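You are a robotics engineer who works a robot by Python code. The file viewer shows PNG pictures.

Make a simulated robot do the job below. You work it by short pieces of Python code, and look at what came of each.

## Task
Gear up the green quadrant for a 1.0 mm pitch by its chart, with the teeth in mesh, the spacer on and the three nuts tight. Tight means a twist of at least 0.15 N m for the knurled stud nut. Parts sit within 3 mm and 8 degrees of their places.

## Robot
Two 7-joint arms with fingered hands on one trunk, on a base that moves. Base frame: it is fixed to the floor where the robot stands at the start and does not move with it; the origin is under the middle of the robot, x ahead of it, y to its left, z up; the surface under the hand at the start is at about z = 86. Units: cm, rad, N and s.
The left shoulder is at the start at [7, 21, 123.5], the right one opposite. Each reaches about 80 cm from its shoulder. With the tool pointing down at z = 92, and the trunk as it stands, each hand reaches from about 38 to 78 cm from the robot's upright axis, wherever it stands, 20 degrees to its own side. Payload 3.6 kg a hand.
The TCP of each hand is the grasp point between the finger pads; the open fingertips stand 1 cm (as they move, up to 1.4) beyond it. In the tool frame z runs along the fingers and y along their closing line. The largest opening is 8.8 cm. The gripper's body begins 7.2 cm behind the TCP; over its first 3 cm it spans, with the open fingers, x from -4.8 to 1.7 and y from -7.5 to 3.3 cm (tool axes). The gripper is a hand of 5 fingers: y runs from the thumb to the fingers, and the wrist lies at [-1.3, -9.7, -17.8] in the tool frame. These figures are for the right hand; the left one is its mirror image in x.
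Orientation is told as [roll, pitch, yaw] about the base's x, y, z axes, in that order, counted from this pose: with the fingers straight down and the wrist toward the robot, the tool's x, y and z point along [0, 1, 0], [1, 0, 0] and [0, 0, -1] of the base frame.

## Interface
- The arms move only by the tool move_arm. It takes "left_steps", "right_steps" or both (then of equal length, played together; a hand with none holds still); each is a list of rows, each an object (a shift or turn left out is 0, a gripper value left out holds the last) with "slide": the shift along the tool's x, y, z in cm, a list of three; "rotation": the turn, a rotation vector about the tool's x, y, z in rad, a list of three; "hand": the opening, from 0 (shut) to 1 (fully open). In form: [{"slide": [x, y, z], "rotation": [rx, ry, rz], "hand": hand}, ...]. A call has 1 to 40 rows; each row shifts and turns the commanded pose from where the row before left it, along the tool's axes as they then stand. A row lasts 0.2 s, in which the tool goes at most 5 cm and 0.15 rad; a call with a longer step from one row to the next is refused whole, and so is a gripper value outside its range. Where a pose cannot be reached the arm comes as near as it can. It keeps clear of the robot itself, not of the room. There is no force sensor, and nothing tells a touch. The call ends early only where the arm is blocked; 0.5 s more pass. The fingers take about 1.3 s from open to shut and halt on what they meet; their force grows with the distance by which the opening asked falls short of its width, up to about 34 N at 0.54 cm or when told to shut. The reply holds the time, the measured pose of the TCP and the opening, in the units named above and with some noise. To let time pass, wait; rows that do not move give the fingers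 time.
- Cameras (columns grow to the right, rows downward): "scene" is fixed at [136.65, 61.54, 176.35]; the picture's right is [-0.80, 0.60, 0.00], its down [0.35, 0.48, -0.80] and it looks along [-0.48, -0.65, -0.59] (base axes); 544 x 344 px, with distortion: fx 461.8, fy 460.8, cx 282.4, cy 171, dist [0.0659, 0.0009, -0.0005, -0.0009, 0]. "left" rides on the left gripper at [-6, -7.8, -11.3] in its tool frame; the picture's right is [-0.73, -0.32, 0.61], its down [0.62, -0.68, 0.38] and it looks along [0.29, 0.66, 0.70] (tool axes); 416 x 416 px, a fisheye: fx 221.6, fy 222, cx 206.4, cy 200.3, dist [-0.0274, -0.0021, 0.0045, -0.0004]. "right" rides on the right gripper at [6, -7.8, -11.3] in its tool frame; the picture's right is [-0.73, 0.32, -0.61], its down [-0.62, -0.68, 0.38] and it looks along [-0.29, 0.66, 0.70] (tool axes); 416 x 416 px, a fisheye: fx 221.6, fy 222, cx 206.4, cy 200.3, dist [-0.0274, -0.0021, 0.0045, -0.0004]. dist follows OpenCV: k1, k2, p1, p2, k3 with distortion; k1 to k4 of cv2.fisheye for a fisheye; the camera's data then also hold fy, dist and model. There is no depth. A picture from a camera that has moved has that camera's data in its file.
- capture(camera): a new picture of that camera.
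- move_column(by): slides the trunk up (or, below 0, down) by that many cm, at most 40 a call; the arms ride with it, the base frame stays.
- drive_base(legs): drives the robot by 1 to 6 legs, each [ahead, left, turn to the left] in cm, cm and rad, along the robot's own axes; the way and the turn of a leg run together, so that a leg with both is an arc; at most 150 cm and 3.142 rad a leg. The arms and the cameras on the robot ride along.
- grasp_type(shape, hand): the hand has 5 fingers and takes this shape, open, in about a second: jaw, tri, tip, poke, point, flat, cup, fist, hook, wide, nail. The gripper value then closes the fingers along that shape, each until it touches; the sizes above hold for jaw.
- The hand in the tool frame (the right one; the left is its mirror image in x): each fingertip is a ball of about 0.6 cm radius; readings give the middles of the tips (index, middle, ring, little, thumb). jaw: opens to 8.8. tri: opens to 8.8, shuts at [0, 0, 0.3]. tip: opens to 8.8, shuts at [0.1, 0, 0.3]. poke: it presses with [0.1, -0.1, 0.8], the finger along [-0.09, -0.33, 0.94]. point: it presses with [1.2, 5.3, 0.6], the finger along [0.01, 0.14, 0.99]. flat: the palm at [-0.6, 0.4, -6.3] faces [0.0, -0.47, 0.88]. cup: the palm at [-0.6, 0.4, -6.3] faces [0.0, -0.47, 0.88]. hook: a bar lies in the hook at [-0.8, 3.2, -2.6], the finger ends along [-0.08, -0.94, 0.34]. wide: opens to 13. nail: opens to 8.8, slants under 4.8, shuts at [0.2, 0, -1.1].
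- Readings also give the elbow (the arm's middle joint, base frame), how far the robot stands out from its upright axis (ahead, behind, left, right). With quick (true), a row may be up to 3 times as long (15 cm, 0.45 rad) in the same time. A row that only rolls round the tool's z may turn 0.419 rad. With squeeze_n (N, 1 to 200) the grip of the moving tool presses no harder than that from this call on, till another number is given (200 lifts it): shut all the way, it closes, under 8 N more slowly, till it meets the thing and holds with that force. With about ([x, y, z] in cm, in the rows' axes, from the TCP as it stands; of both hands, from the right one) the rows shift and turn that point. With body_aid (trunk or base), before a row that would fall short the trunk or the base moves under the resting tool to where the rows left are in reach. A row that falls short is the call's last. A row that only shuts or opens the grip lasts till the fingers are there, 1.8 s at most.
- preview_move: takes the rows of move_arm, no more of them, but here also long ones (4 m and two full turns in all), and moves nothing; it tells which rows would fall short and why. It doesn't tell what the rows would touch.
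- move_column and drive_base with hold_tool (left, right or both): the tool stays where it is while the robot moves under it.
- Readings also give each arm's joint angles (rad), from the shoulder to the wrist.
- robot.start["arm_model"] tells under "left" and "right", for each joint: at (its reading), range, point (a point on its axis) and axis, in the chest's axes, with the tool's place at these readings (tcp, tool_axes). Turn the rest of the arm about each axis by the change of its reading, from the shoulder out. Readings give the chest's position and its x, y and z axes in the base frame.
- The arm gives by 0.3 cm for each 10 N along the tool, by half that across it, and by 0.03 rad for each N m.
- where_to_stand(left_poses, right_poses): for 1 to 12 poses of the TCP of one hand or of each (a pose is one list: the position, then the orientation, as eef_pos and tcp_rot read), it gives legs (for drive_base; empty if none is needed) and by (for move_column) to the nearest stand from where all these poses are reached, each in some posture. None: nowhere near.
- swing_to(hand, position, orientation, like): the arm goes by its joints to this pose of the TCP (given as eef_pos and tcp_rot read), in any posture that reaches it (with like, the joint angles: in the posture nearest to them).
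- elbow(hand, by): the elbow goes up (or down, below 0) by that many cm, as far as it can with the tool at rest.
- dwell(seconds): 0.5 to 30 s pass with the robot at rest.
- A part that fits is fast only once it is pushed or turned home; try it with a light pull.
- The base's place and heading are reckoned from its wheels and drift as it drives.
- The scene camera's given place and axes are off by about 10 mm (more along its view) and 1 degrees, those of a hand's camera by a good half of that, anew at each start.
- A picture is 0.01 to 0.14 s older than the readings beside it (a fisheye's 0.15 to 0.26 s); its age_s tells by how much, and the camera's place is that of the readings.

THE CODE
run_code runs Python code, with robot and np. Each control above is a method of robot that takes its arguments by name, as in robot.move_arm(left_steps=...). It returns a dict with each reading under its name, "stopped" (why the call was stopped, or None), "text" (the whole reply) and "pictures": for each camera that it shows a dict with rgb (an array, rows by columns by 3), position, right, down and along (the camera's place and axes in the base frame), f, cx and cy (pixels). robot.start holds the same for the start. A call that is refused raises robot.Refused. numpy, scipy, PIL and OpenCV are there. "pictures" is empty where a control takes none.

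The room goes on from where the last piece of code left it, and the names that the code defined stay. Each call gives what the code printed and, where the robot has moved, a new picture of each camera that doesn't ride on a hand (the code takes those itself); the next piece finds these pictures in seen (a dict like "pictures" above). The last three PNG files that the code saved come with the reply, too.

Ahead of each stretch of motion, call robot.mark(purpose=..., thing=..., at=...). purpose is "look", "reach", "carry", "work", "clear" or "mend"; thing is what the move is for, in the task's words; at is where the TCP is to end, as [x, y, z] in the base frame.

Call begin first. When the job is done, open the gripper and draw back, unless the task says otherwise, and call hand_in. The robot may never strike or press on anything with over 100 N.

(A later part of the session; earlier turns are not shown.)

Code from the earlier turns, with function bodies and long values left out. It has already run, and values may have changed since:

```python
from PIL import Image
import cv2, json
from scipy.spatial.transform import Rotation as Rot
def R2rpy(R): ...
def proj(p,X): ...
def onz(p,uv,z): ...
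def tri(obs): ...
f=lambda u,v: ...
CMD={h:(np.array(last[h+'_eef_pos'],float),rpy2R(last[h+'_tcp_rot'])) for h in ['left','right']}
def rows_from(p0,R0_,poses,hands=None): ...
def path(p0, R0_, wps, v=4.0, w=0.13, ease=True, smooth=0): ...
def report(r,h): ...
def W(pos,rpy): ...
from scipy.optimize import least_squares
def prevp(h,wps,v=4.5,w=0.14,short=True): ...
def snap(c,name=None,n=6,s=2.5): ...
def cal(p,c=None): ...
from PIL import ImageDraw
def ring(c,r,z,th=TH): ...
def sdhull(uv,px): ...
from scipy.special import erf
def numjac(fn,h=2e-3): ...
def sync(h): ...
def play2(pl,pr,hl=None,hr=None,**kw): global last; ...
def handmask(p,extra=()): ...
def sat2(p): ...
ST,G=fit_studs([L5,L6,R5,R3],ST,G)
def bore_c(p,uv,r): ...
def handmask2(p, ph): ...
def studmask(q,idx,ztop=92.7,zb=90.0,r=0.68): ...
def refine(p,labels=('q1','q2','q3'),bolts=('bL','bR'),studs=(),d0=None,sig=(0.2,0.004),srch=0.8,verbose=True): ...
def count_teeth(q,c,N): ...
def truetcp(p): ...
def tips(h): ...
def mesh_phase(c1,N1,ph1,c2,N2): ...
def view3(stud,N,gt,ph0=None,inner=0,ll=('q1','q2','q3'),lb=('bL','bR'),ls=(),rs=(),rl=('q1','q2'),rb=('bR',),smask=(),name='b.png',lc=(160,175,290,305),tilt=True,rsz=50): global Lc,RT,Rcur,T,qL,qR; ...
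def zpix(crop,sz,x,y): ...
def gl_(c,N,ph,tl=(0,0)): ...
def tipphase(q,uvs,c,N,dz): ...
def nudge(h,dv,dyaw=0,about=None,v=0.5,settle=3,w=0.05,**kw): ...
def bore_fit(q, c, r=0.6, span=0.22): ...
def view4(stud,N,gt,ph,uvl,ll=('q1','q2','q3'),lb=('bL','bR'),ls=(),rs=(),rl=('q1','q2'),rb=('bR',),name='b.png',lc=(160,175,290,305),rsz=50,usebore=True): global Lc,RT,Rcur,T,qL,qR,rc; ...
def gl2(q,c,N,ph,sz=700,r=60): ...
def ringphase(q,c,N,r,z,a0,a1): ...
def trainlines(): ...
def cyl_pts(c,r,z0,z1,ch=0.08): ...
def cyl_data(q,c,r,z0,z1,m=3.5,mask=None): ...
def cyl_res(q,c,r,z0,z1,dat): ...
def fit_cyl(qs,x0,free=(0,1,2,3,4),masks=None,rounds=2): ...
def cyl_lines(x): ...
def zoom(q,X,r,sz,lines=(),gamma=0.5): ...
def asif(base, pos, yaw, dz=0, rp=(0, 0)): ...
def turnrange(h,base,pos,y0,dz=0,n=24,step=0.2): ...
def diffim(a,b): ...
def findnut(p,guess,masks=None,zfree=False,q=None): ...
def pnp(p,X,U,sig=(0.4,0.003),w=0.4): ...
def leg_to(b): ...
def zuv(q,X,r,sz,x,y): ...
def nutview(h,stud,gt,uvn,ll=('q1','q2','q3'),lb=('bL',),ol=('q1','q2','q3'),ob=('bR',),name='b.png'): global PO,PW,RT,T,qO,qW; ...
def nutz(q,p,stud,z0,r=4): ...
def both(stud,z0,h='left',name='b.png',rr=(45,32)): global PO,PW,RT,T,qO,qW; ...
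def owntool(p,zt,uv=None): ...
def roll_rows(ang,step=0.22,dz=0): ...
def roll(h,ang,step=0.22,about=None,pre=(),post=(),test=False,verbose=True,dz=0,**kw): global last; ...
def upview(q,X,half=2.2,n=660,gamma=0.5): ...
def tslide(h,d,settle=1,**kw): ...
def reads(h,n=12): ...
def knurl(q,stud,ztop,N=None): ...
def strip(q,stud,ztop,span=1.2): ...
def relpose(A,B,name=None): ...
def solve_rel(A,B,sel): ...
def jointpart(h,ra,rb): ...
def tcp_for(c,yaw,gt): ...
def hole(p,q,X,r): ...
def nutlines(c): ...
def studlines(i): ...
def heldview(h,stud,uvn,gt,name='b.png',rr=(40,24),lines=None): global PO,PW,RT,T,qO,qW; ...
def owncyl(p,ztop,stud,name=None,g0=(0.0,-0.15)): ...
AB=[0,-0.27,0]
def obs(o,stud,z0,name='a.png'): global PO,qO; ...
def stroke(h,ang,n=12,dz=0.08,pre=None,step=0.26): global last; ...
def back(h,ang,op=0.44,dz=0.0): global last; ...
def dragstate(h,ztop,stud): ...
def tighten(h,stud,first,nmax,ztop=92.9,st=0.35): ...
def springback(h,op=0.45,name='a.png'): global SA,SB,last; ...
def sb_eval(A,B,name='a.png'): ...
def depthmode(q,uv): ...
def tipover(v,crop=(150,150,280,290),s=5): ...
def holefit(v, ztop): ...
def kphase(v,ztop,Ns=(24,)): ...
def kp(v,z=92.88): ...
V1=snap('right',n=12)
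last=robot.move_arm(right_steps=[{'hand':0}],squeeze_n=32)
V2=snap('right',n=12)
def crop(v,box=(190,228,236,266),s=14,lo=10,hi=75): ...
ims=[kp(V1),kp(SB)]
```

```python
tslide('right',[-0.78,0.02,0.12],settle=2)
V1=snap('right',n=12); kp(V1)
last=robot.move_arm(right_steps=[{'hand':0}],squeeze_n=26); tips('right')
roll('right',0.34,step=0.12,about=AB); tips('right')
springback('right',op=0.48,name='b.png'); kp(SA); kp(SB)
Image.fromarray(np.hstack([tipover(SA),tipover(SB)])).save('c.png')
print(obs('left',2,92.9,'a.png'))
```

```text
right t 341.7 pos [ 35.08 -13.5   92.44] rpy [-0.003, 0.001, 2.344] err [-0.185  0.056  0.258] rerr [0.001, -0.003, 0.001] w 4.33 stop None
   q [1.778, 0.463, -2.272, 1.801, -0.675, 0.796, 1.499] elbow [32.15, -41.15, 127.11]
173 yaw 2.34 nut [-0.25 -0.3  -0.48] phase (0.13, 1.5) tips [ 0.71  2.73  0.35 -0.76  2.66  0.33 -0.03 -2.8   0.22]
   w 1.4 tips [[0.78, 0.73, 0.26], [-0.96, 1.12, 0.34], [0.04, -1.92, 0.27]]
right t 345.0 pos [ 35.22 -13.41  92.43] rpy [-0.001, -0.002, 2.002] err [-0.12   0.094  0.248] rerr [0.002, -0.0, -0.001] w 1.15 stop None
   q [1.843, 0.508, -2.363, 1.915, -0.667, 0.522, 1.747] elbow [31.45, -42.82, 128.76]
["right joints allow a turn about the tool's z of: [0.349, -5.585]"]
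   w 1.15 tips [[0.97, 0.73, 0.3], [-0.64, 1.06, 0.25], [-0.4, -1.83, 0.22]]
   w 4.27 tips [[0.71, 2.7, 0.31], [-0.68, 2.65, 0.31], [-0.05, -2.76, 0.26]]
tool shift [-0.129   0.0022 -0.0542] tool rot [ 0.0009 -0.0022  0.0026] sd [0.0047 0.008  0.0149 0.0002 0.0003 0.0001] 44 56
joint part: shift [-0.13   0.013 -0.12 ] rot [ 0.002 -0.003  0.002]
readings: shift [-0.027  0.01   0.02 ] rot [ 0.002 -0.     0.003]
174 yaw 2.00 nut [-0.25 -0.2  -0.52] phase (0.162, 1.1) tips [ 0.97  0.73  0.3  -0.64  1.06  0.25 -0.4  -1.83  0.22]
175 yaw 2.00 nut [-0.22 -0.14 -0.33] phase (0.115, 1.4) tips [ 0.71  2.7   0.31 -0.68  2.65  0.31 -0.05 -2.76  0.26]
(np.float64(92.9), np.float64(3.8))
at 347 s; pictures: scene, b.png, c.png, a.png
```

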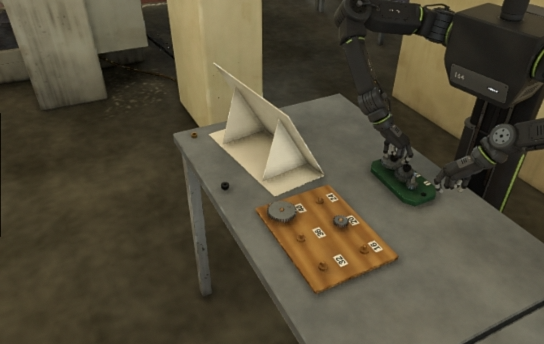

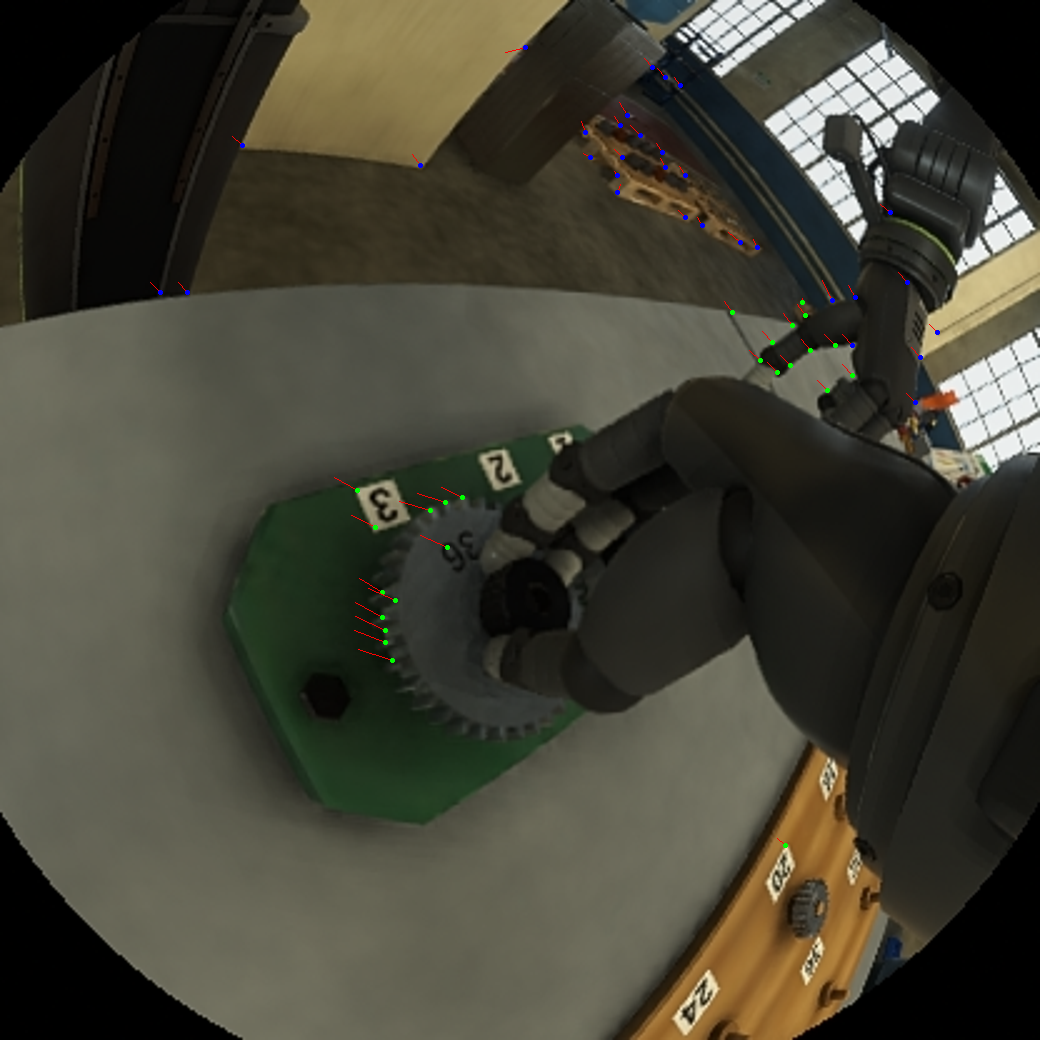

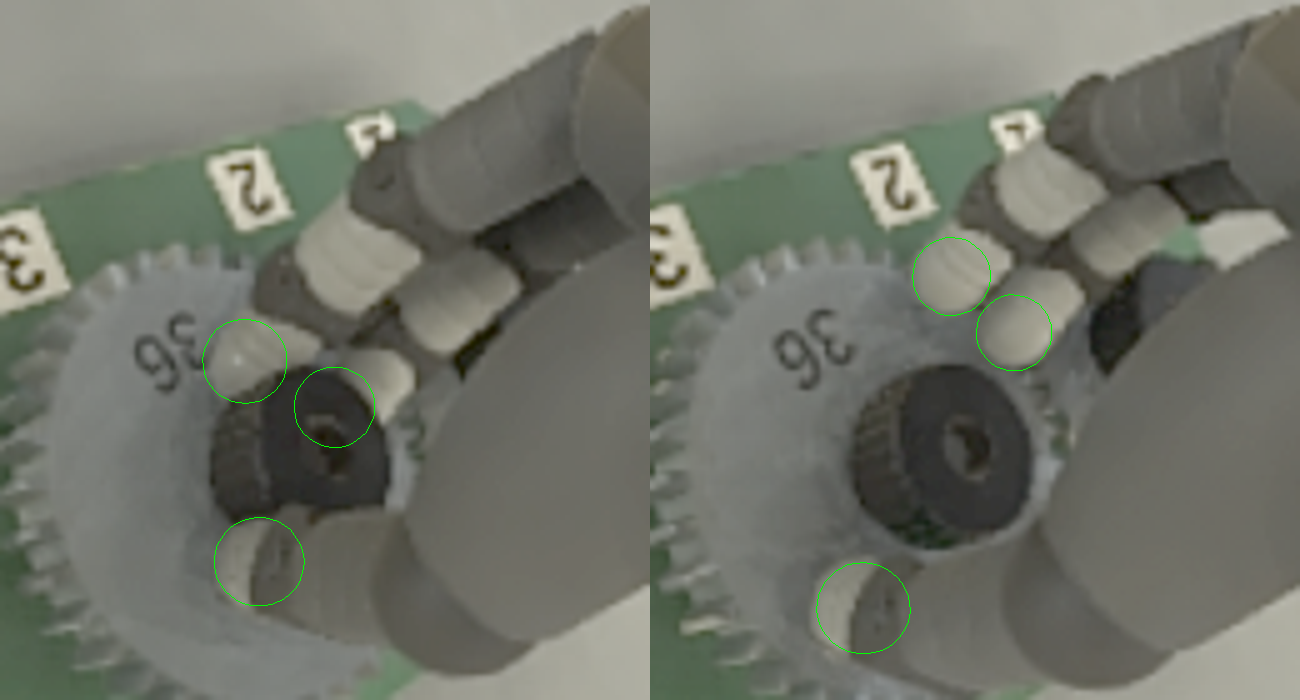

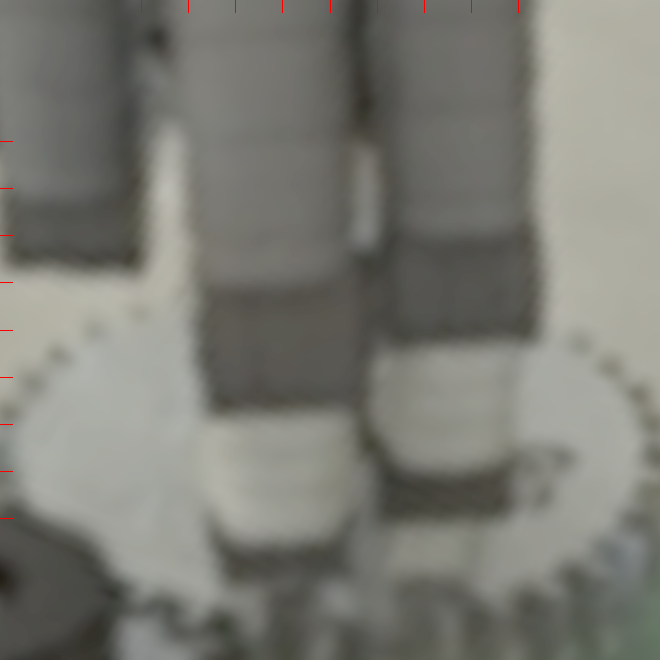

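```python
S1=snap('scene',n=8); qS=cal(S1)
Image.fromarray(S1['rgb']).resize((1360,860),Image.BICUBIC).save('a.png')
for nm,uv,z in (('machine',(105,103),0),('machine',(45,112),0),('leg',(206,296),0),('pillar',(205,135),0),('spacer',(194.5,135.5),86.4),('nut',(225.5,186),86.6),('corner',(174,134),85.85),('corner near',(340,94),85.85),('chart top R',(214,63),113),('chart base R',(210,134),85.9),('chart base L',(275,196),85.9)):
    print(nm,onz(qS,[uv],z)[0].round(1))
def arc(b,leg,n=30):
    out=[]
    for s in np.linspace(0,1,n):
        th=leg[2]*s; k=s if abs(leg[2])<1e-6 else np.sin(th/2)/(leg[2]/2)
        v=Rot.from_euler('z',b[2]+th/2).apply([leg[0]*k,leg[1]*k,0]); out.append((b[0]+v[0],b[1]+v[1],b[2]+th))
    return np.array(out)
def leg_between(a,b):
    dh=b[2]-a[2]; v=Rot.from_euler('z',-(a[2]+dh/2)).apply([b[0]-a[0],b[1]-a[1],0]); k=1 if abs(dh)<1e-3 else (dh/2)/np.sin(dh/2)
    return [round(float(v[0]*k),1),round(float(v[1]*k),1),round(float(dh),3)]
def route(pts,rel,name='b.png'):
    legs=[leg_between(a,b) for a,b in zip(pts[:-1],pts[1:])]; tr=np.vstack([arc(a,l) for a,l in zip(pts[:-1],legs)])
    im=Image.new('RGB',(1000,1000),'white'); d=ImageDraw.Draw(im); P=lambda x,y:(300-y*3.3,750-x*3.8+0)
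    P=lambda x,y:(200-y*4,700-x*4)
    d.polygon([P(11.4,-67),P(82,-79),P(102,40),P(28,40)],outline='black'); d.polygon([P(54,-26),P(74,-26),P(74,-70),P(54,-70)],outline='blue'); d.polygon([P(-21,-176),P(18,-176),P(18,-199),P(-21,-199)],outline='black')
    for L in ((16,-63),LEG):
        u,v=P(*L); d.ellipse([u-12,v-12,u+12,v+12],fill='black'); print('leg',L,np.linalg.norm(tr[:,:2]-L,axis=1).min().round(1))
    for b in tr[::4]:
        u,v=P(*b[:2]); d.ellipse([u-108,v-108,u+108,v+108],outline=(200,200,200))
        for r in rel:
            w=Rot.from_euler('z',b[2]).apply([*r,0]); u,v=P(b[0]+w[0],b[1]+w[1]); d.ellipse([u-4,v-4,u+4,v+4],fill='red')
    im.save(name); print(legs); return legs
LEG=tuple(onz(qS,[(206,296)],0)[0][:2].round(1))
b0=tuple(last['robot x, y, heading']); BF=(103,-104,2.1)
legs=route([b0,(-20,-62,0.15),(40,-128,1.1),BF],[(45,17),(45,-16),(25,50),(25,-50)])
```

```text
machine [  55.4 -275.2    0. ]
machine [  95.6 -284.9    0. ]
leg [ 80.5 -68.5   0. ]
pillar [  14.4 -192.1    0. ]
spacer [ 77.2 -68.8  86.4]
nut [ 83.  -37.4  86.6]
corner [ 82.4 -74.6  85.8]
corner near [ 11.9 -64.5  85.8]
chart top R [ 69.  -65.5 113. ]
chart base R [ 71.8 -67.3  85.9]
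chart base L [ 72.8 -25.5  85.9]
leg (16, -63) 33.7
leg (np.float64(80.5), np.float64(-68.5)) 42.0
[[-21.1, -51.8, 0.137], [10.4, -92.1, 0.95], [23.1, -66.4, 1.0]]
at 347 s; pictures: a.png, b.png
```

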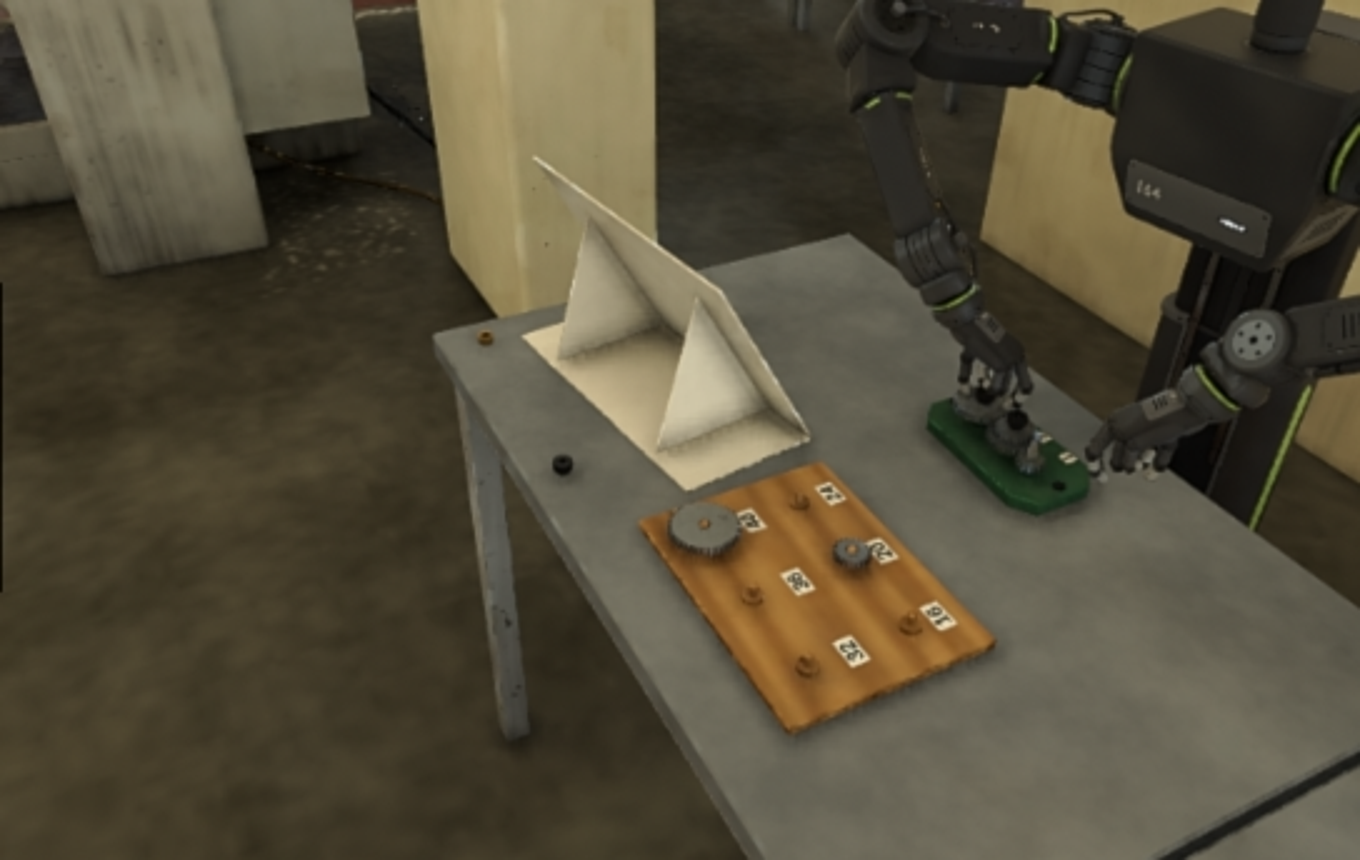

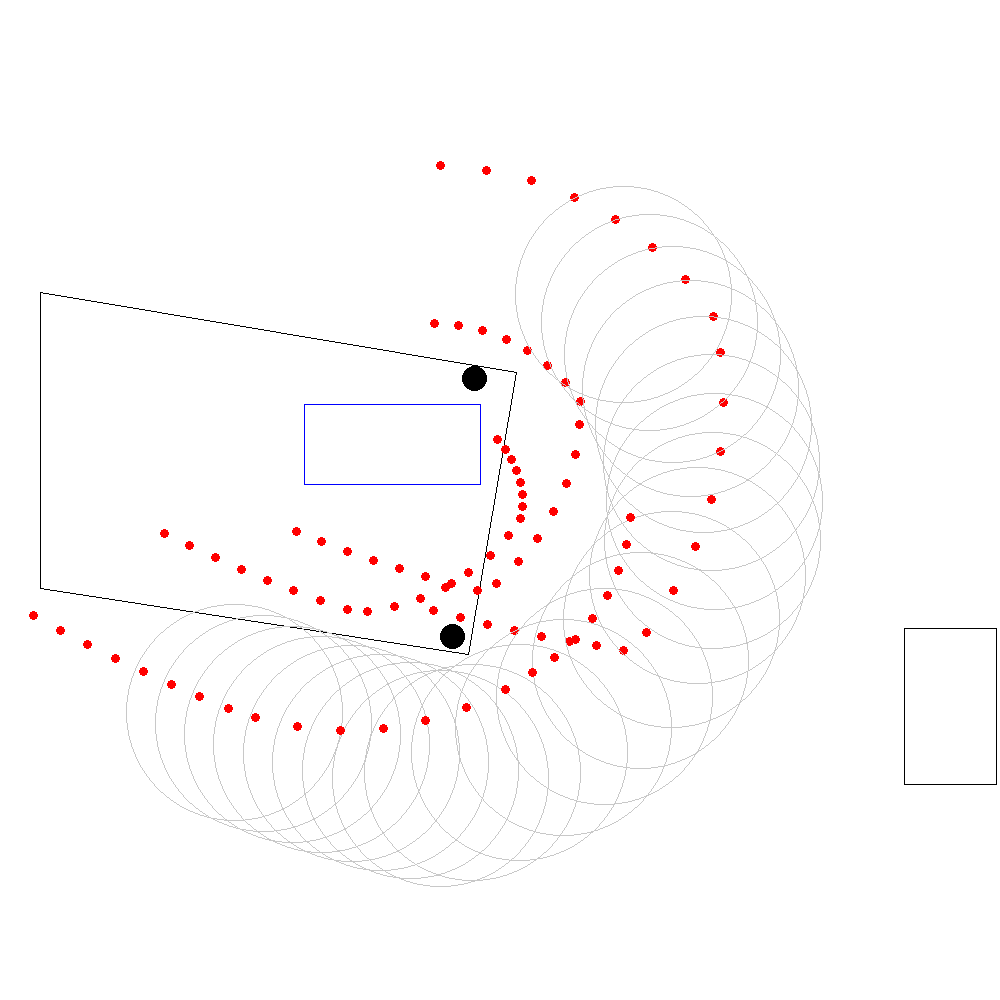

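```python
def relpose_(a,l,z,yaw):
    bx,by,bh=last['robot x, y, heading']; v=Rot.from_euler('z',bh).apply([a,l,0]); return W([bx+v[0],by+v[1],z],[0,0,bh+yaw])
def yawed(h,pos,dyaw):
    return (np.array(pos,float),CMD[h][1]@Rot.from_rotvec([0,0,-dyaw]).as_matrix())
sync('left'); sync('right')
pR=CMD['right'][0]; tR=relpose_(38,-18,99,0.3); tL=relpose_(37,9,99,-0.3)
wr=[yawed('right',pR+[0,0,2.5],0),yawed('right',pR*0.7+tR[0]*0.3+[0,0,2.5],1.5),yawed('right',pR*0.3+tR[0]*0.7+[0,0,1],3.1),yawed('right',tR[0],4.6)]
pr=path(*CMD['right'],wr,1.5,0.27,smooth=0.6)
pl=path(*CMD['left'],[(CMD['left'][0]+[0,0,3],CMD['left'][1]),tL],1.2,0.08,smooth=1.0)
n=len(pr); pl=[CMD['left']]*(n-len(pl))+pl
print(n,R2rpy(pr[-1][1]),robot.preview_move(left_steps=rows_from(*CMD['left'],pl),right_steps=rows_from(*CMD['right'],pr))['text'].split('\n')[0])
BF=(103,-101,2.1)
legs=route([b0,(-30,-62,0.15),(35,-136,1.1),BF],[(43,9),(44,-18),(25,50),(25,-50)])
```

```text
20 [ 0.    -0.001  0.316] left hand would fall short: row 18, 19, 20 (row 18: joint 4 at its end (1 is at the shoulder); short by 1.0 cm and 0.052 rad; the last pose is in reach with the trunk moved by 5.0 cm; with body_aid the robot looks for a place from which the rows are in reach)
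leg (16, -63) 42.4
leg (np.float64(80.5), np.float64(-68.5)) 39.6
[[-31.1, -51.0, 0.137], [9.8, -101.8, 0.95], [34.4, -72.0, 1.0]]
at 347 s; pictures: scene, b.png
```

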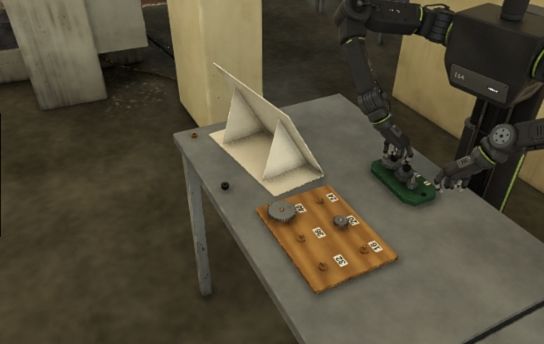

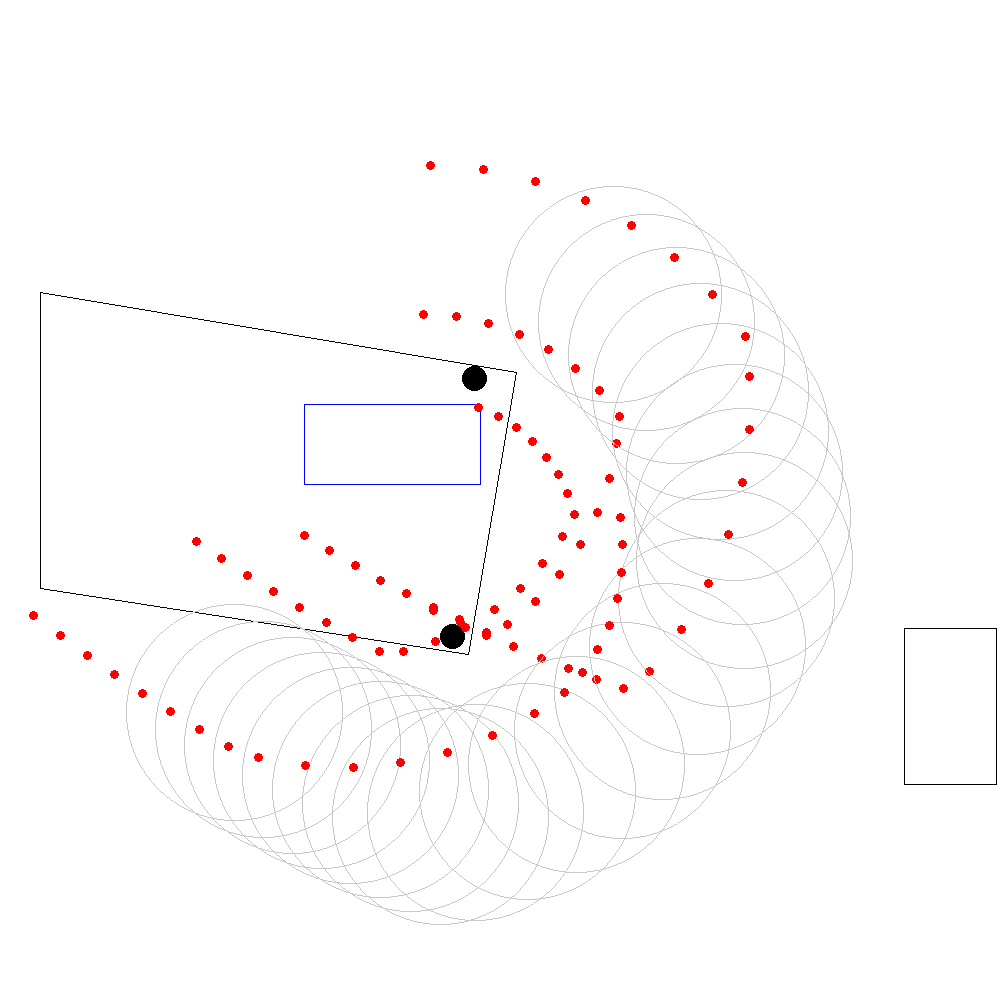

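```python
tL=relpose_(40.5,7,97.5,-0.3); tR=relpose_(40.5,-18,97.5,0.3)
wr=[yawed('right',pR+[0,0,2.5],0),yawed('right',pR*0.7+tR[0]*0.3+[0,0,2.5],1.5),yawed('right',pR*0.3+tR[0]*0.7+[0,0,1],3.1),yawed('right',tR[0],4.6)]
pr=path(*CMD['right'],wr,1.5,0.27,smooth=0.6)
pl=path(*CMD['left'],[(CMD['left'][0]+[0.7,-1,2.5],CMD['left'][1]),tL],1.2,0.08,smooth=1.0)
n=len(pr); pl=[CMD['left']]*(n-len(pl))+pl
t=robot.preview_move(left_steps=rows_from(*CMD['left'],pl),right_steps=rows_from(*CMD['right'],pr))['text'].split('\n')[0]; print(t)
if 'every row' in t:
    robot.mark(purpose='clear',thing='nut on stud 3',at=tR[0].tolist())
    play2(pl,pr,0.5,0.48)
    print([l for l in last['text'].split('\n') if 'stands' in l or 'allow' in l])
    PW=snap('right','r.png',s=2); PL0=snap('left','l.png',s=2)
```

```text
every row is in reach
Traceback (most recent call last):
  File "code152", line 10, in <module>
    play2(pl,pr,0.5,0.48)
    ~~~~~^^^^^^^^^^^^^^^^
  File "code24", line 8, in play2
    r=robot.move_arm(left_steps=rows_from(*CMD['left'],pl,None if hl is None else [hl]*n),right_steps=rows_from(*CMD['right'],pr,None if hr is None else [hr]*n),**kw); last=r
Refused: row 3 steps farther than a row can; nothing moved
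at 347 s; pictures: scene
```

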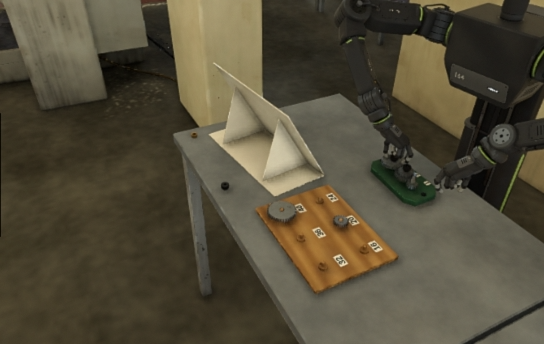

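```python
pr=path(*CMD['right'],wr,1.5,0.147,smooth=0.6)
pl=path(*CMD['left'],[(CMD['left'][0]+[0.7,-1,2.5],CMD['left'][1]),tL],1.2,0.08,smooth=1.0)
n=len(pr); pl=[CMD['left']]*(n-len(pl))+pl
t=robot.preview_move(left_steps=rows_from(*CMD['left'],pl),right_steps=rows_from(*CMD['right'],pr))['text'].split('\n')[0]; print(n,t)
if 'every row' in t:
    play2(pl,pr,0.5,0.48)
    print([l for l in last['text'].split('\n') if 'stands' in l or 'allow' in l])
    PW=snap('right','r.png',s=2); PL0=snap('left','l.png',s=2)
```

```text
34 every row is in reach
left t 355.3 pos [37.35 -1.21 97.68] rpy [-0.005, -0.003, -0.292] err [ 0.114 -0.036  0.18 ] rerr [-0.006, -0.001, -0.005] w 4.35 stop None
   q [1.777, 0.686, -2.087, 2.4, -2.456, 1.173, -1.457] elbow [28.82, 30.03, 126.76]
right t 355.3 pos [ 37.61 -26.22  97.4 ] rpy [-0.003, 0.0, 0.32] err [ 0.049 -0.048 -0.1  ] rerr [-0.003, -0.0, 0.004] w 4.27 stop None
   q [2.128, 0.969, -2.539, 2.456, -2.543, 0.855, -1.587] elbow [21.23, -54.19, 130.83]
["left joints allow a turn about the tool's z of: [0.873, -5.061]", "right joints allow a turn about the tool's z of: [5.236, -0.524]", 'stands out: [46.4, 26.7, 45.7, 52.7]']
at 355 s; pictures: scene, r.png, l.png
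```

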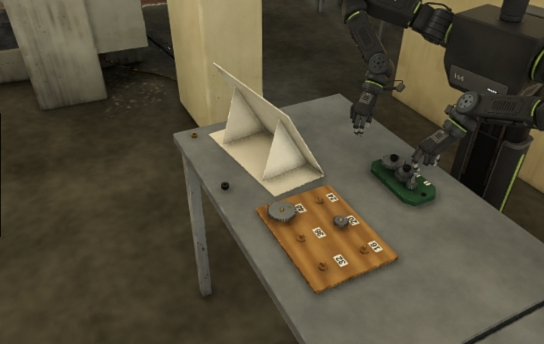

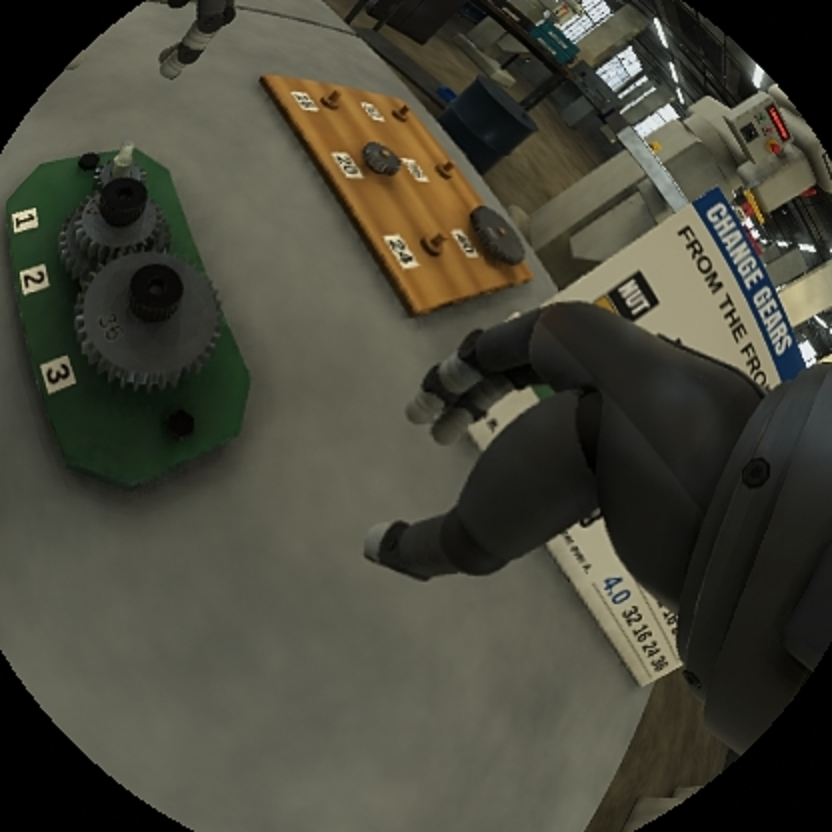

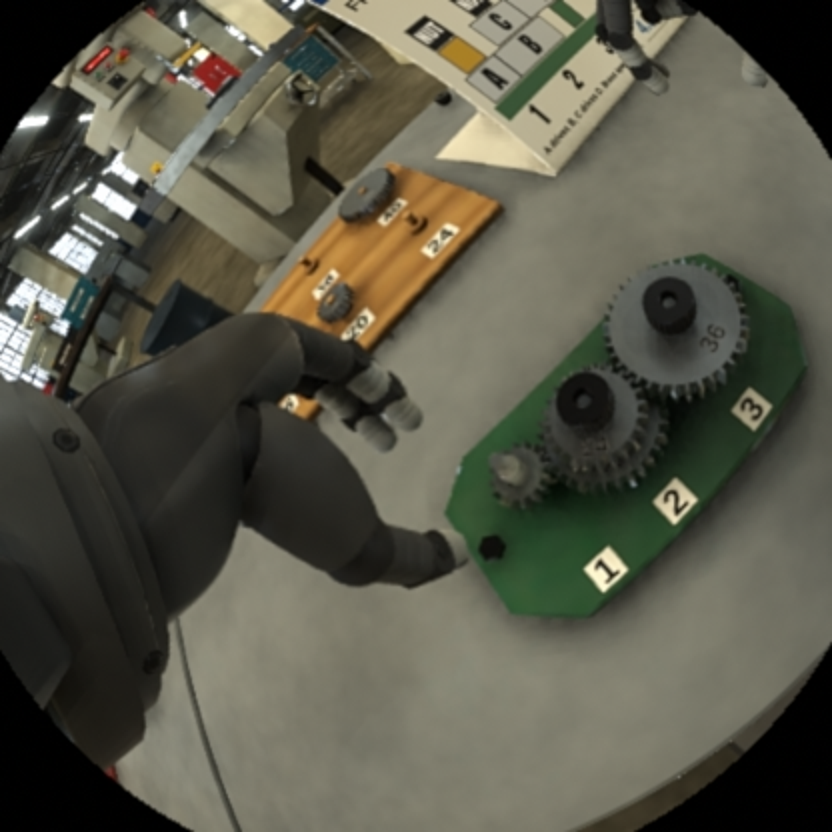

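```python
qa=refine(PW,labels=('q1','q2','q3','l24','l20'),bolts=('bR',)); qb=refine(PL0,labels=('q1','q2','q3','l24'),bolts=('bL',))
for i in (1,2): print(i,fit_cyl([qa,qb],[*ST[i],1.2,91.8,92.88]))
REF_R,REF_L=PW,PL0
BF=(104.5,-103.5,2.1)
b0=tuple(last['robot x, y, heading']); pts=[b0,(-30,-62,0.15),(35,-136,1.1)]
legs=[leg_between(a,b) for a,b in zip(pts[:-1],pts[1:])]; print(legs)
robot.mark(purpose='reach',thing='brass spacer',at=[77.2,-68.8,87.0])
last=robot.drive_base(legs=legs); print(last['stopped'],last['robot x, y, heading'],last['clock'])
sync('left'); sync('right')
PW=snap('right','r.png',s=2); PL0=snap('left','l.png',s=2)
```

```text
refine right ['q1', 'q2', 'q3', 'bR'] shift(world) [-0.018  0.065 -0.012] [ 1.4  0.9 -1.7] res [[-0.0, -0.0], [0.0, 0.0], [0.0, -0.1], [-0.2, 0.6]]
refine left ['q1', 'q2', 'q3', 'bL'] shift(world) [0.128 0.053 0.021] [-0.5 -0.2 -1.8] res [[-0.1, 0.0], [-0.1, -0.0], [0.1, 0.0], [0.5, 0.1]]
1 [36.49  -7.585  1.242 91.588 92.898]
2 [ 35.657 -13.593   1.239  91.682  92.899]
[[-31.1, -51.0, 0.137], [9.8, -101.8, 0.95]]
None [36.73, -134.37, 1.132] 363.7
at 364 s; pictures: scene, r.png, l.png
```

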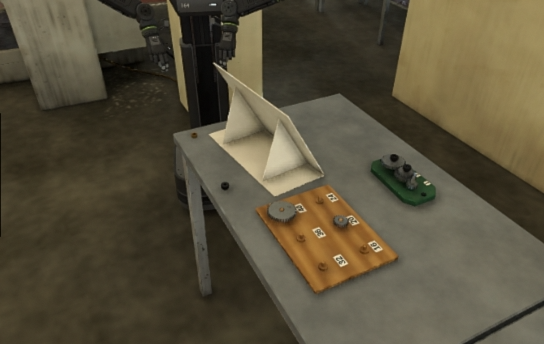

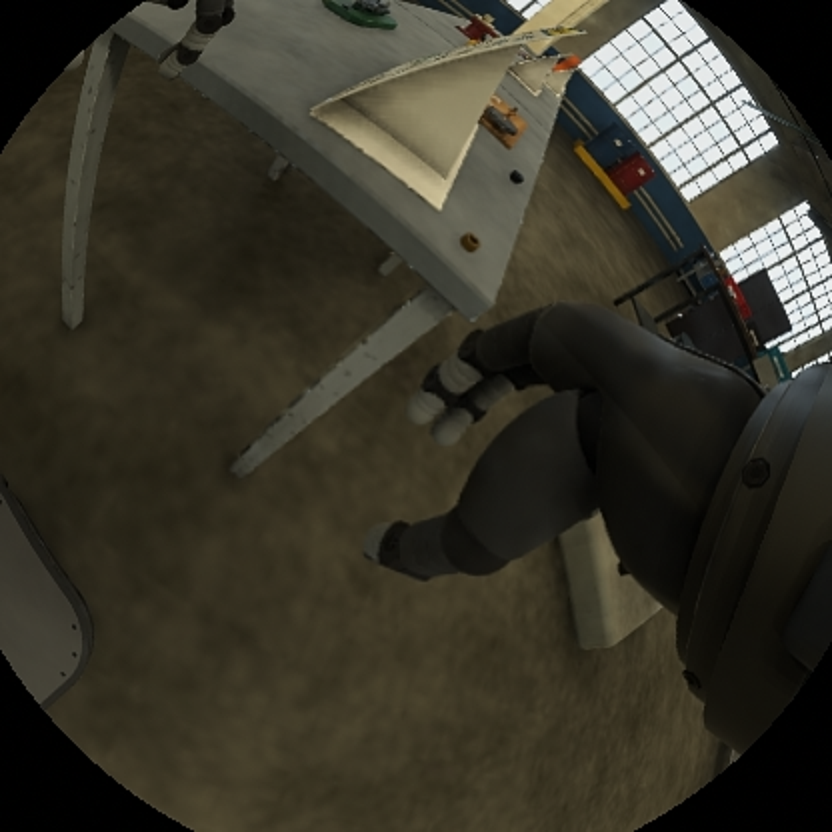

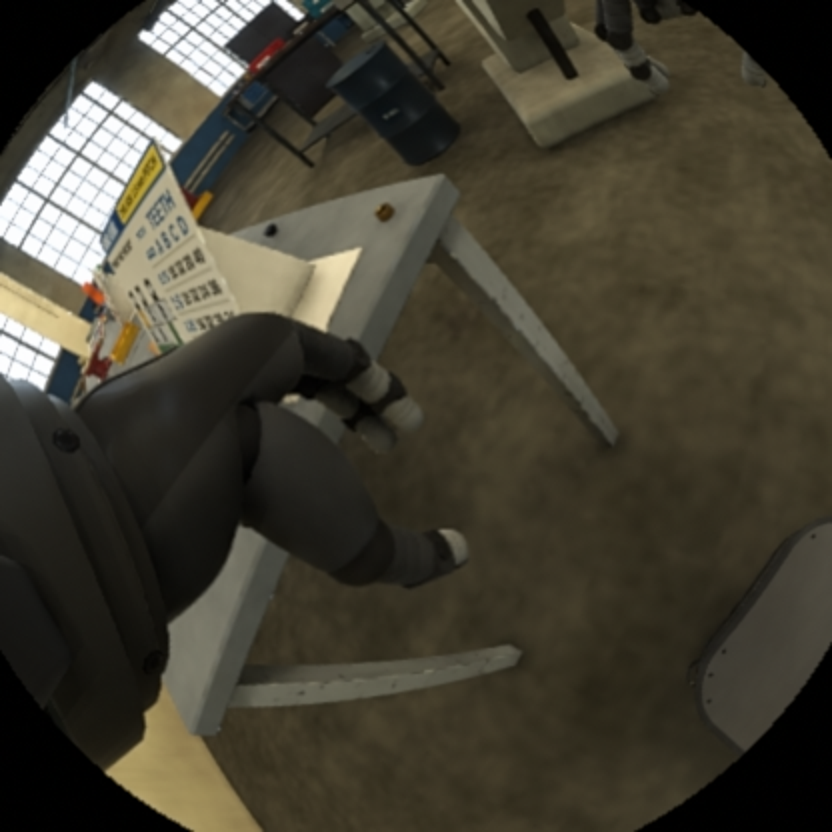

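```python
qr,ql=cal(PW),cal(PL0); g2=lambda u,v:((u+.5)/2-.5,(v+.5)/2-.5)
for nm,ur,ul in (('spacer',(470,242),(385,212)),('nut',(516,177),(271,230)),('foot',(238,470),(616,440)),('foot near',(72,325),(519,657)),('corner',(495,302),(443,175)),('chart base',(441,208),(361,248)),('chart top',(585,32),(153,141))):
    X,e=tri([(qr,g2(*ur)),(ql,g2(*ul))]); print(nm,X.round(1),np.round(e,1).tolist())
bx,by,bh=last['robot x, y, heading']
for q,uvs in ((qr,[(5,485),(88,615),(92,650),(75,682),(45,708)]),(ql,[(825,518),(790,535),(698,665),(700,705),(738,748)])):
    for z in (20,28):
        P=onz(q,[g2(*u) for u in uvs],z); print(z,Rot.from_euler('z',-bh).apply(P-[bx,by,z])[:,:2].round(0).tolist())
print('machine base',onz(qr,[g2(585,648),g2(660,610)],5).round(0),onz(ql,[g2(543,146),g2(660,92)],5).round(0))
```

```text
spacer [ 75.9 -69.1  86.7] [[0.1, -0.0], [0.1, 0.1]]
nut [ 81.4 -38.   87. ] [[-0.0, 0.0], [-0.0, -0.0]]
foot [ 76.4 -74.2   6.3] [[-1.2, 0.8], [-1.0, -1.0]]
foot near [ 17.4 -64.9   1.7] [[-1.1, 0.6], [-0.8, -0.9]]
corner [ 81.  -75.   86.1] [[-1.0, 0.6], [-0.8, -0.7]]
chart base [ 71.1 -67.4  86.7] [[-0.4, 0.3], [-0.4, -0.3]]
chart top [ 67.4 -65.8 112.2] [[-0.5, 0.4], [-0.5, -0.4]]
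20 [[22.0, 14.0], [22.0, -15.0], [18.0, -20.0], [10.0, -22.0], [1.0, -22.0]]
28 [[23.0, 11.0], [23.0, -15.0], [19.0, -20.0], [12.0, -22.0], [4.0, -22.0]]
20 [[17.0, -20.0], [22.0, -14.0], [21.0, 16.0], [14.0, 21.0], [1.0, 22.0]]
28 [[18.0, -18.0], [23.0, -12.0], [22.0, 14.0], [16.0, 19.0], [4.0, 20.0]]
machine base [[231. -81.   5.]
 [315. -46.   5.]] [[201. -28.   5.]
 [229. -82.   5.]]
at 364 s; pictures: none, as the robot has not moved
```

```python
SP=np.array([75.9,-69.1]); NU=np.array([81.4,-38.0]); BF=(102.5,-102.8,2.1)
okl=prevp('left',[asif(BF,[*SP,95],1.8),asif(BF,[*SP,86.9],1.8)]); okr=prevp('right',[asif(BF,[*NU,95],2.1),asif(BF,[*NU,86.9],2.1)]); print(okl,okr)
lg=leg_to(BF); tr=arc(last['robot x, y, heading'],lg); print(lg,np.linalg.norm(tr[:,:2]-[77,-72],axis=1).min())
for b in tr[-10::2]:
    w=Rot.from_euler('z',b[2]).apply([46,10,0]); print((b[:2]+w[:2]).round(0),end=' ')
```

```text
3 every row is in reach
8 every row is in reach
{'stopped': None, 'text': 'every row is in reach\nleft fingertips at the last pose, as now bent (base frame): [[51.7, -91.8, 86.6], [50.5, -90.8, 86.6], [47.3, -92.4, 91.5], [46.5, -91.8, 92.1], [47.4, -95.4, 86.7]]', 'every row is in reach': '', 'left fingertips at the last pose, as now bent (base frame)': [[51.7, -91.8, 86.6], [50.5, -90.8, 86.6], [47.3, -92.4, 91.5], [46.5, -91.8, 92.1], [47.4, -95.4, 86.7]], 'pictures': {}} {'stopped': None, 'text': 'every row is in reach\nright fingertips at the last pose, as now bent (base frame): [[78.5, -77.5, 86.6], [79.8, -78.1, 86.6], [79.7, -81.7, 91.6], [80.5, -82.2, 92.1], [76.8, -82.8, 86.6]]', 'every row is in reach': '', 'right fingertips at the last pose, as now bent (base frame)': [[78.5, -77.5, 86.6], [79.8, -78.1, 86.6], [79.7, -81.7, 91.6], [80.5, -82.2, 92.1], [76.8,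 -82.8, 86.6]], 'pictures': {}}
[29.7, -69.8, 0.968] 39.981774597378056
[ 66. -77.] [ 67. -75.] [ 68. -73.] [ 69. -71.] [ 70. -69.]
at 364 s; pictures: scene
```

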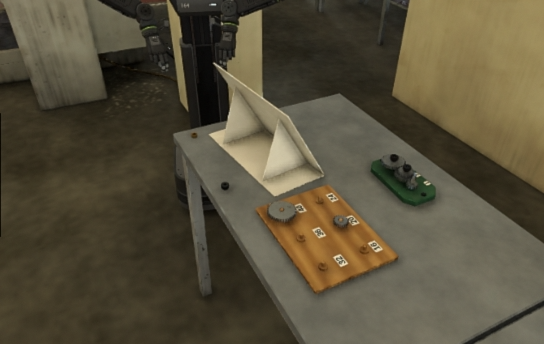

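```python
last=robot.drive_base(legs=[lg]); print(last['stopped'],last['robot x, y, heading'],last['clock'])
last=robot.dwell(seconds=0.5)
sync('left'); sync('right'); print(CMD['left'][0],R2rpy(CMD['left'][1]),CMD['right'][0],R2rpy(CMD['right'][1]))
PR1=snap('right','r.png',s=2.5,n=10); PL1=snap('left','l.png',s=2.5,n=10)
```

```text
None [100.52, -102.35, 2.136] 367.9
[ 72.7  -72.45  97.6 ] [-0.006 -0.002  1.836] [ 93.67 -58.96  97.33] [-0.002  0.     2.448]
at 368 s; pictures: scene, r.png, l.png
```

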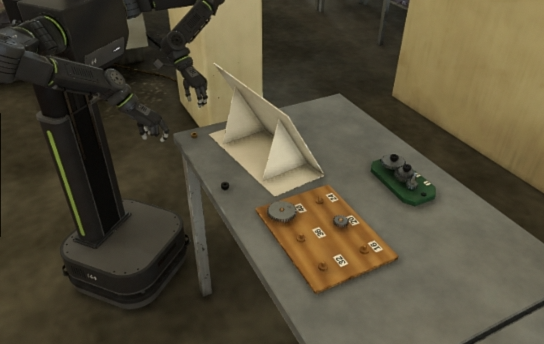

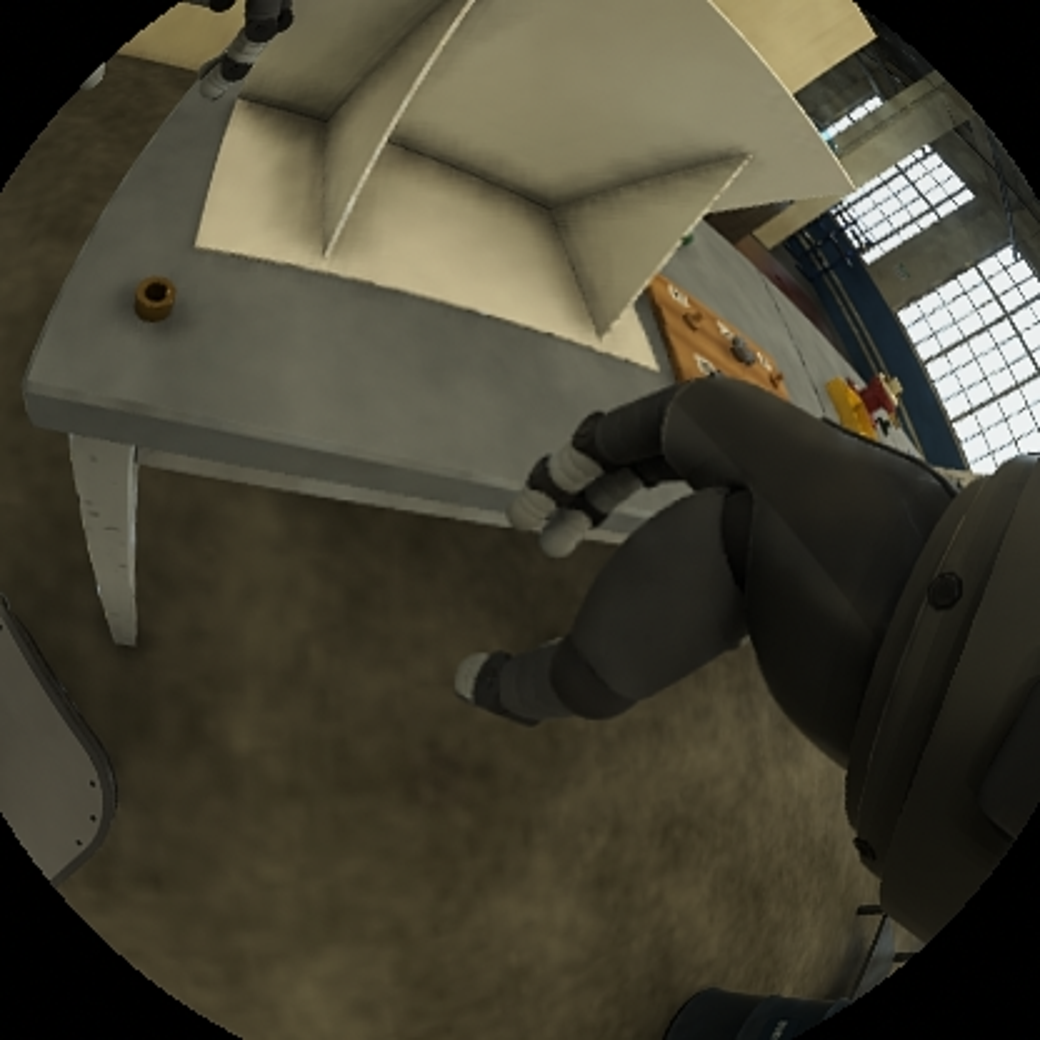

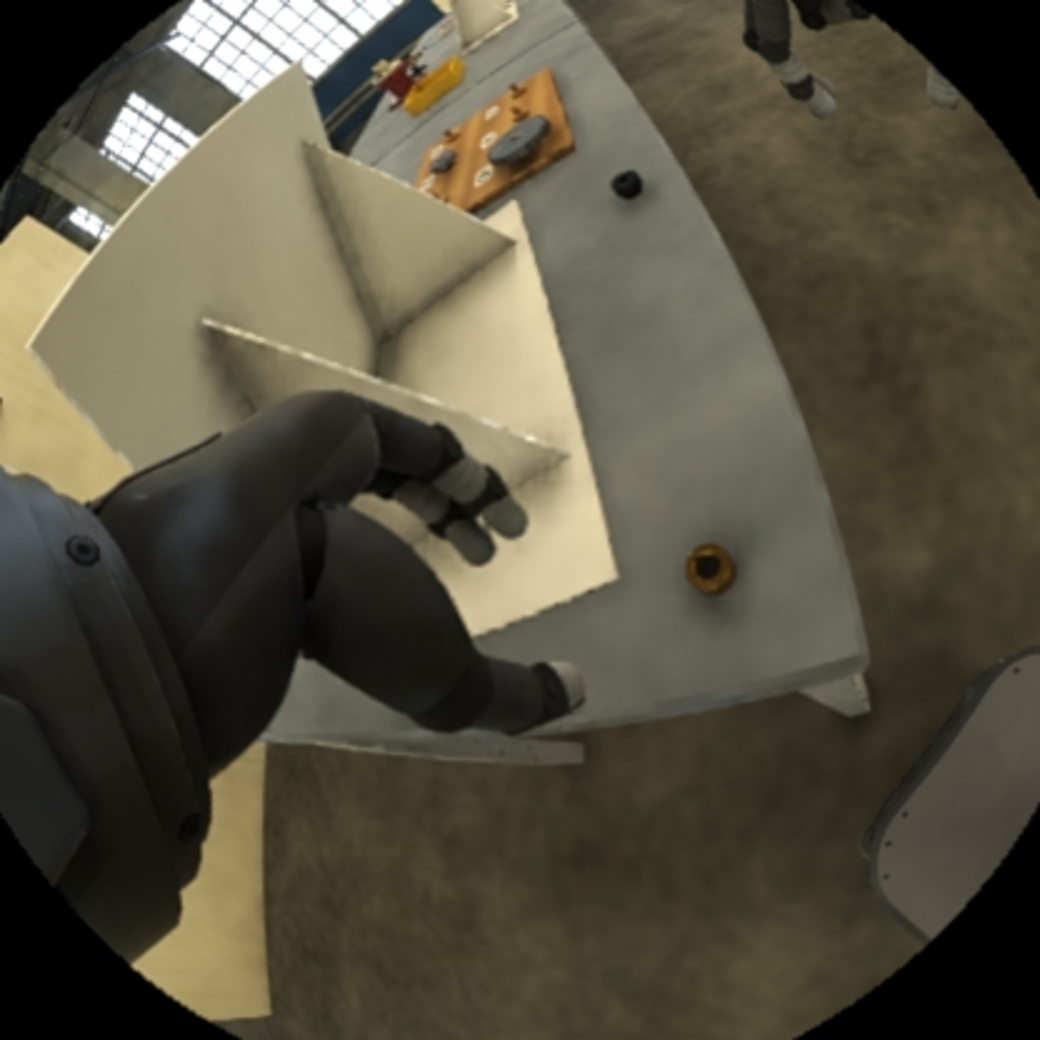

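```python
qr,ql=cal(PR1),cal(PL1)
X,e=tri([(qr,f(155,300)),(ql,f(711,569))]); print(X,e)
def brass(p):
    a=p['rgb'].astype(float)+3; return np.clip(((a[...,0]-a[...,2])/(a[...,0]+a[...,2])-0.1)/0.45,0,1)
def ringhull(q,x):
    th=np.linspace(0,2*np.pi,40,endpoint=False)
    return proj(q,np.vstack([ring(x[:2],x[2],x[3],th),ring(x[:2],x[2],x[4],th)]))
def fit_brass(qs,x0,free=(0,1,2,3,4),masks=None):
    x=np.array(x0,float); free=list(free)
    for it in range(2):
        dat=[]
        for i,q in enumerate(qs):
            H=ringhull(q,x); lo=np.floor(H.min(0)-5).astype(int); hi=np.ceil(H.max(0)+5).astype(int)
            px=np.array([(u,v) for u in range(lo[0],hi[0]+1) for v in range(lo[1],hi[1]+1)]); sd=sdhull(H,px); keep=np.abs(sd)<(4 if it==0 else 3)
            if masks is not None and masks[i] is not None: keep&=~masks[i][px[:,1],px[:,0]]
            px=px[keep]; dat.append((px,brass(q)[px[:,1],px[:,0]]))
        def fn(y):
            z=x.copy(); z[free]+=y
            return np.concatenate([0.5*(1-erf(sdhull(ringhull(q,z),px)/1.3))-v for q,(px,v) in zip(qs,dat)])
        s=least_squares(fn,np.zeros(len(free)),jac=numjac(fn),loss='soft_l1',f_scale=0.3); x[free]+=s.x
    return x
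xs=fit_brass([qr,ql],[X[0],X[1],1.0,X[2]-0.6,X[2]+0.6]); print(xs)
th=np.linspace(0,2*np.pi,50)
ln=[ring(xs[:2],xs[2],xs[3],th),ring(xs[:2],xs[2],xs[4],th),ring(xs[:2],0.62,xs[4],th)]
Image.fromarray(np.vstack([np.hstack([zoom(qr,X,16,640,l),zoom(ql,X,16,640,l)]) for l in ((),ln)])).save('a.png')
xn=findnut(PL1,onz(ql,[f(627,185)],86.7)[0][:2]); print('nut',xn)
for nm,ur,ul in (('chart base',(196,246),(618,578)),('chart base far',(659,371),(516,200)),('chart top far',(853,188),(301,62))):
    Xc,e=tri([(qr,f(*ur)),(ql,f(*ul))]); print(nm,Xc.round(2),np.round(e,1).tolist())
```

```text
[ 75.722 -69.065  86.523] [array([ 0.6, -0.4]), array([0.6, 0.5])]
[ 75.691 -69.07    1.016  86.014  87.166]
nut [ 81.141 -36.832   1.25   86.03   87.32 ]
chart base [ 70.99 -67.39  86.27] [[0.2, -0.1], [0.2, 0.2]]
chart base far [ 71.02 -25.61  86.22] [[-0.1, 0.0], [-0.0, -0.0]]
chart top far [ 66.96 -26.24 112.11] [[-0.6, 0.4], [-0.5, -0.5]]
at 368 s; pictures: a.png
```

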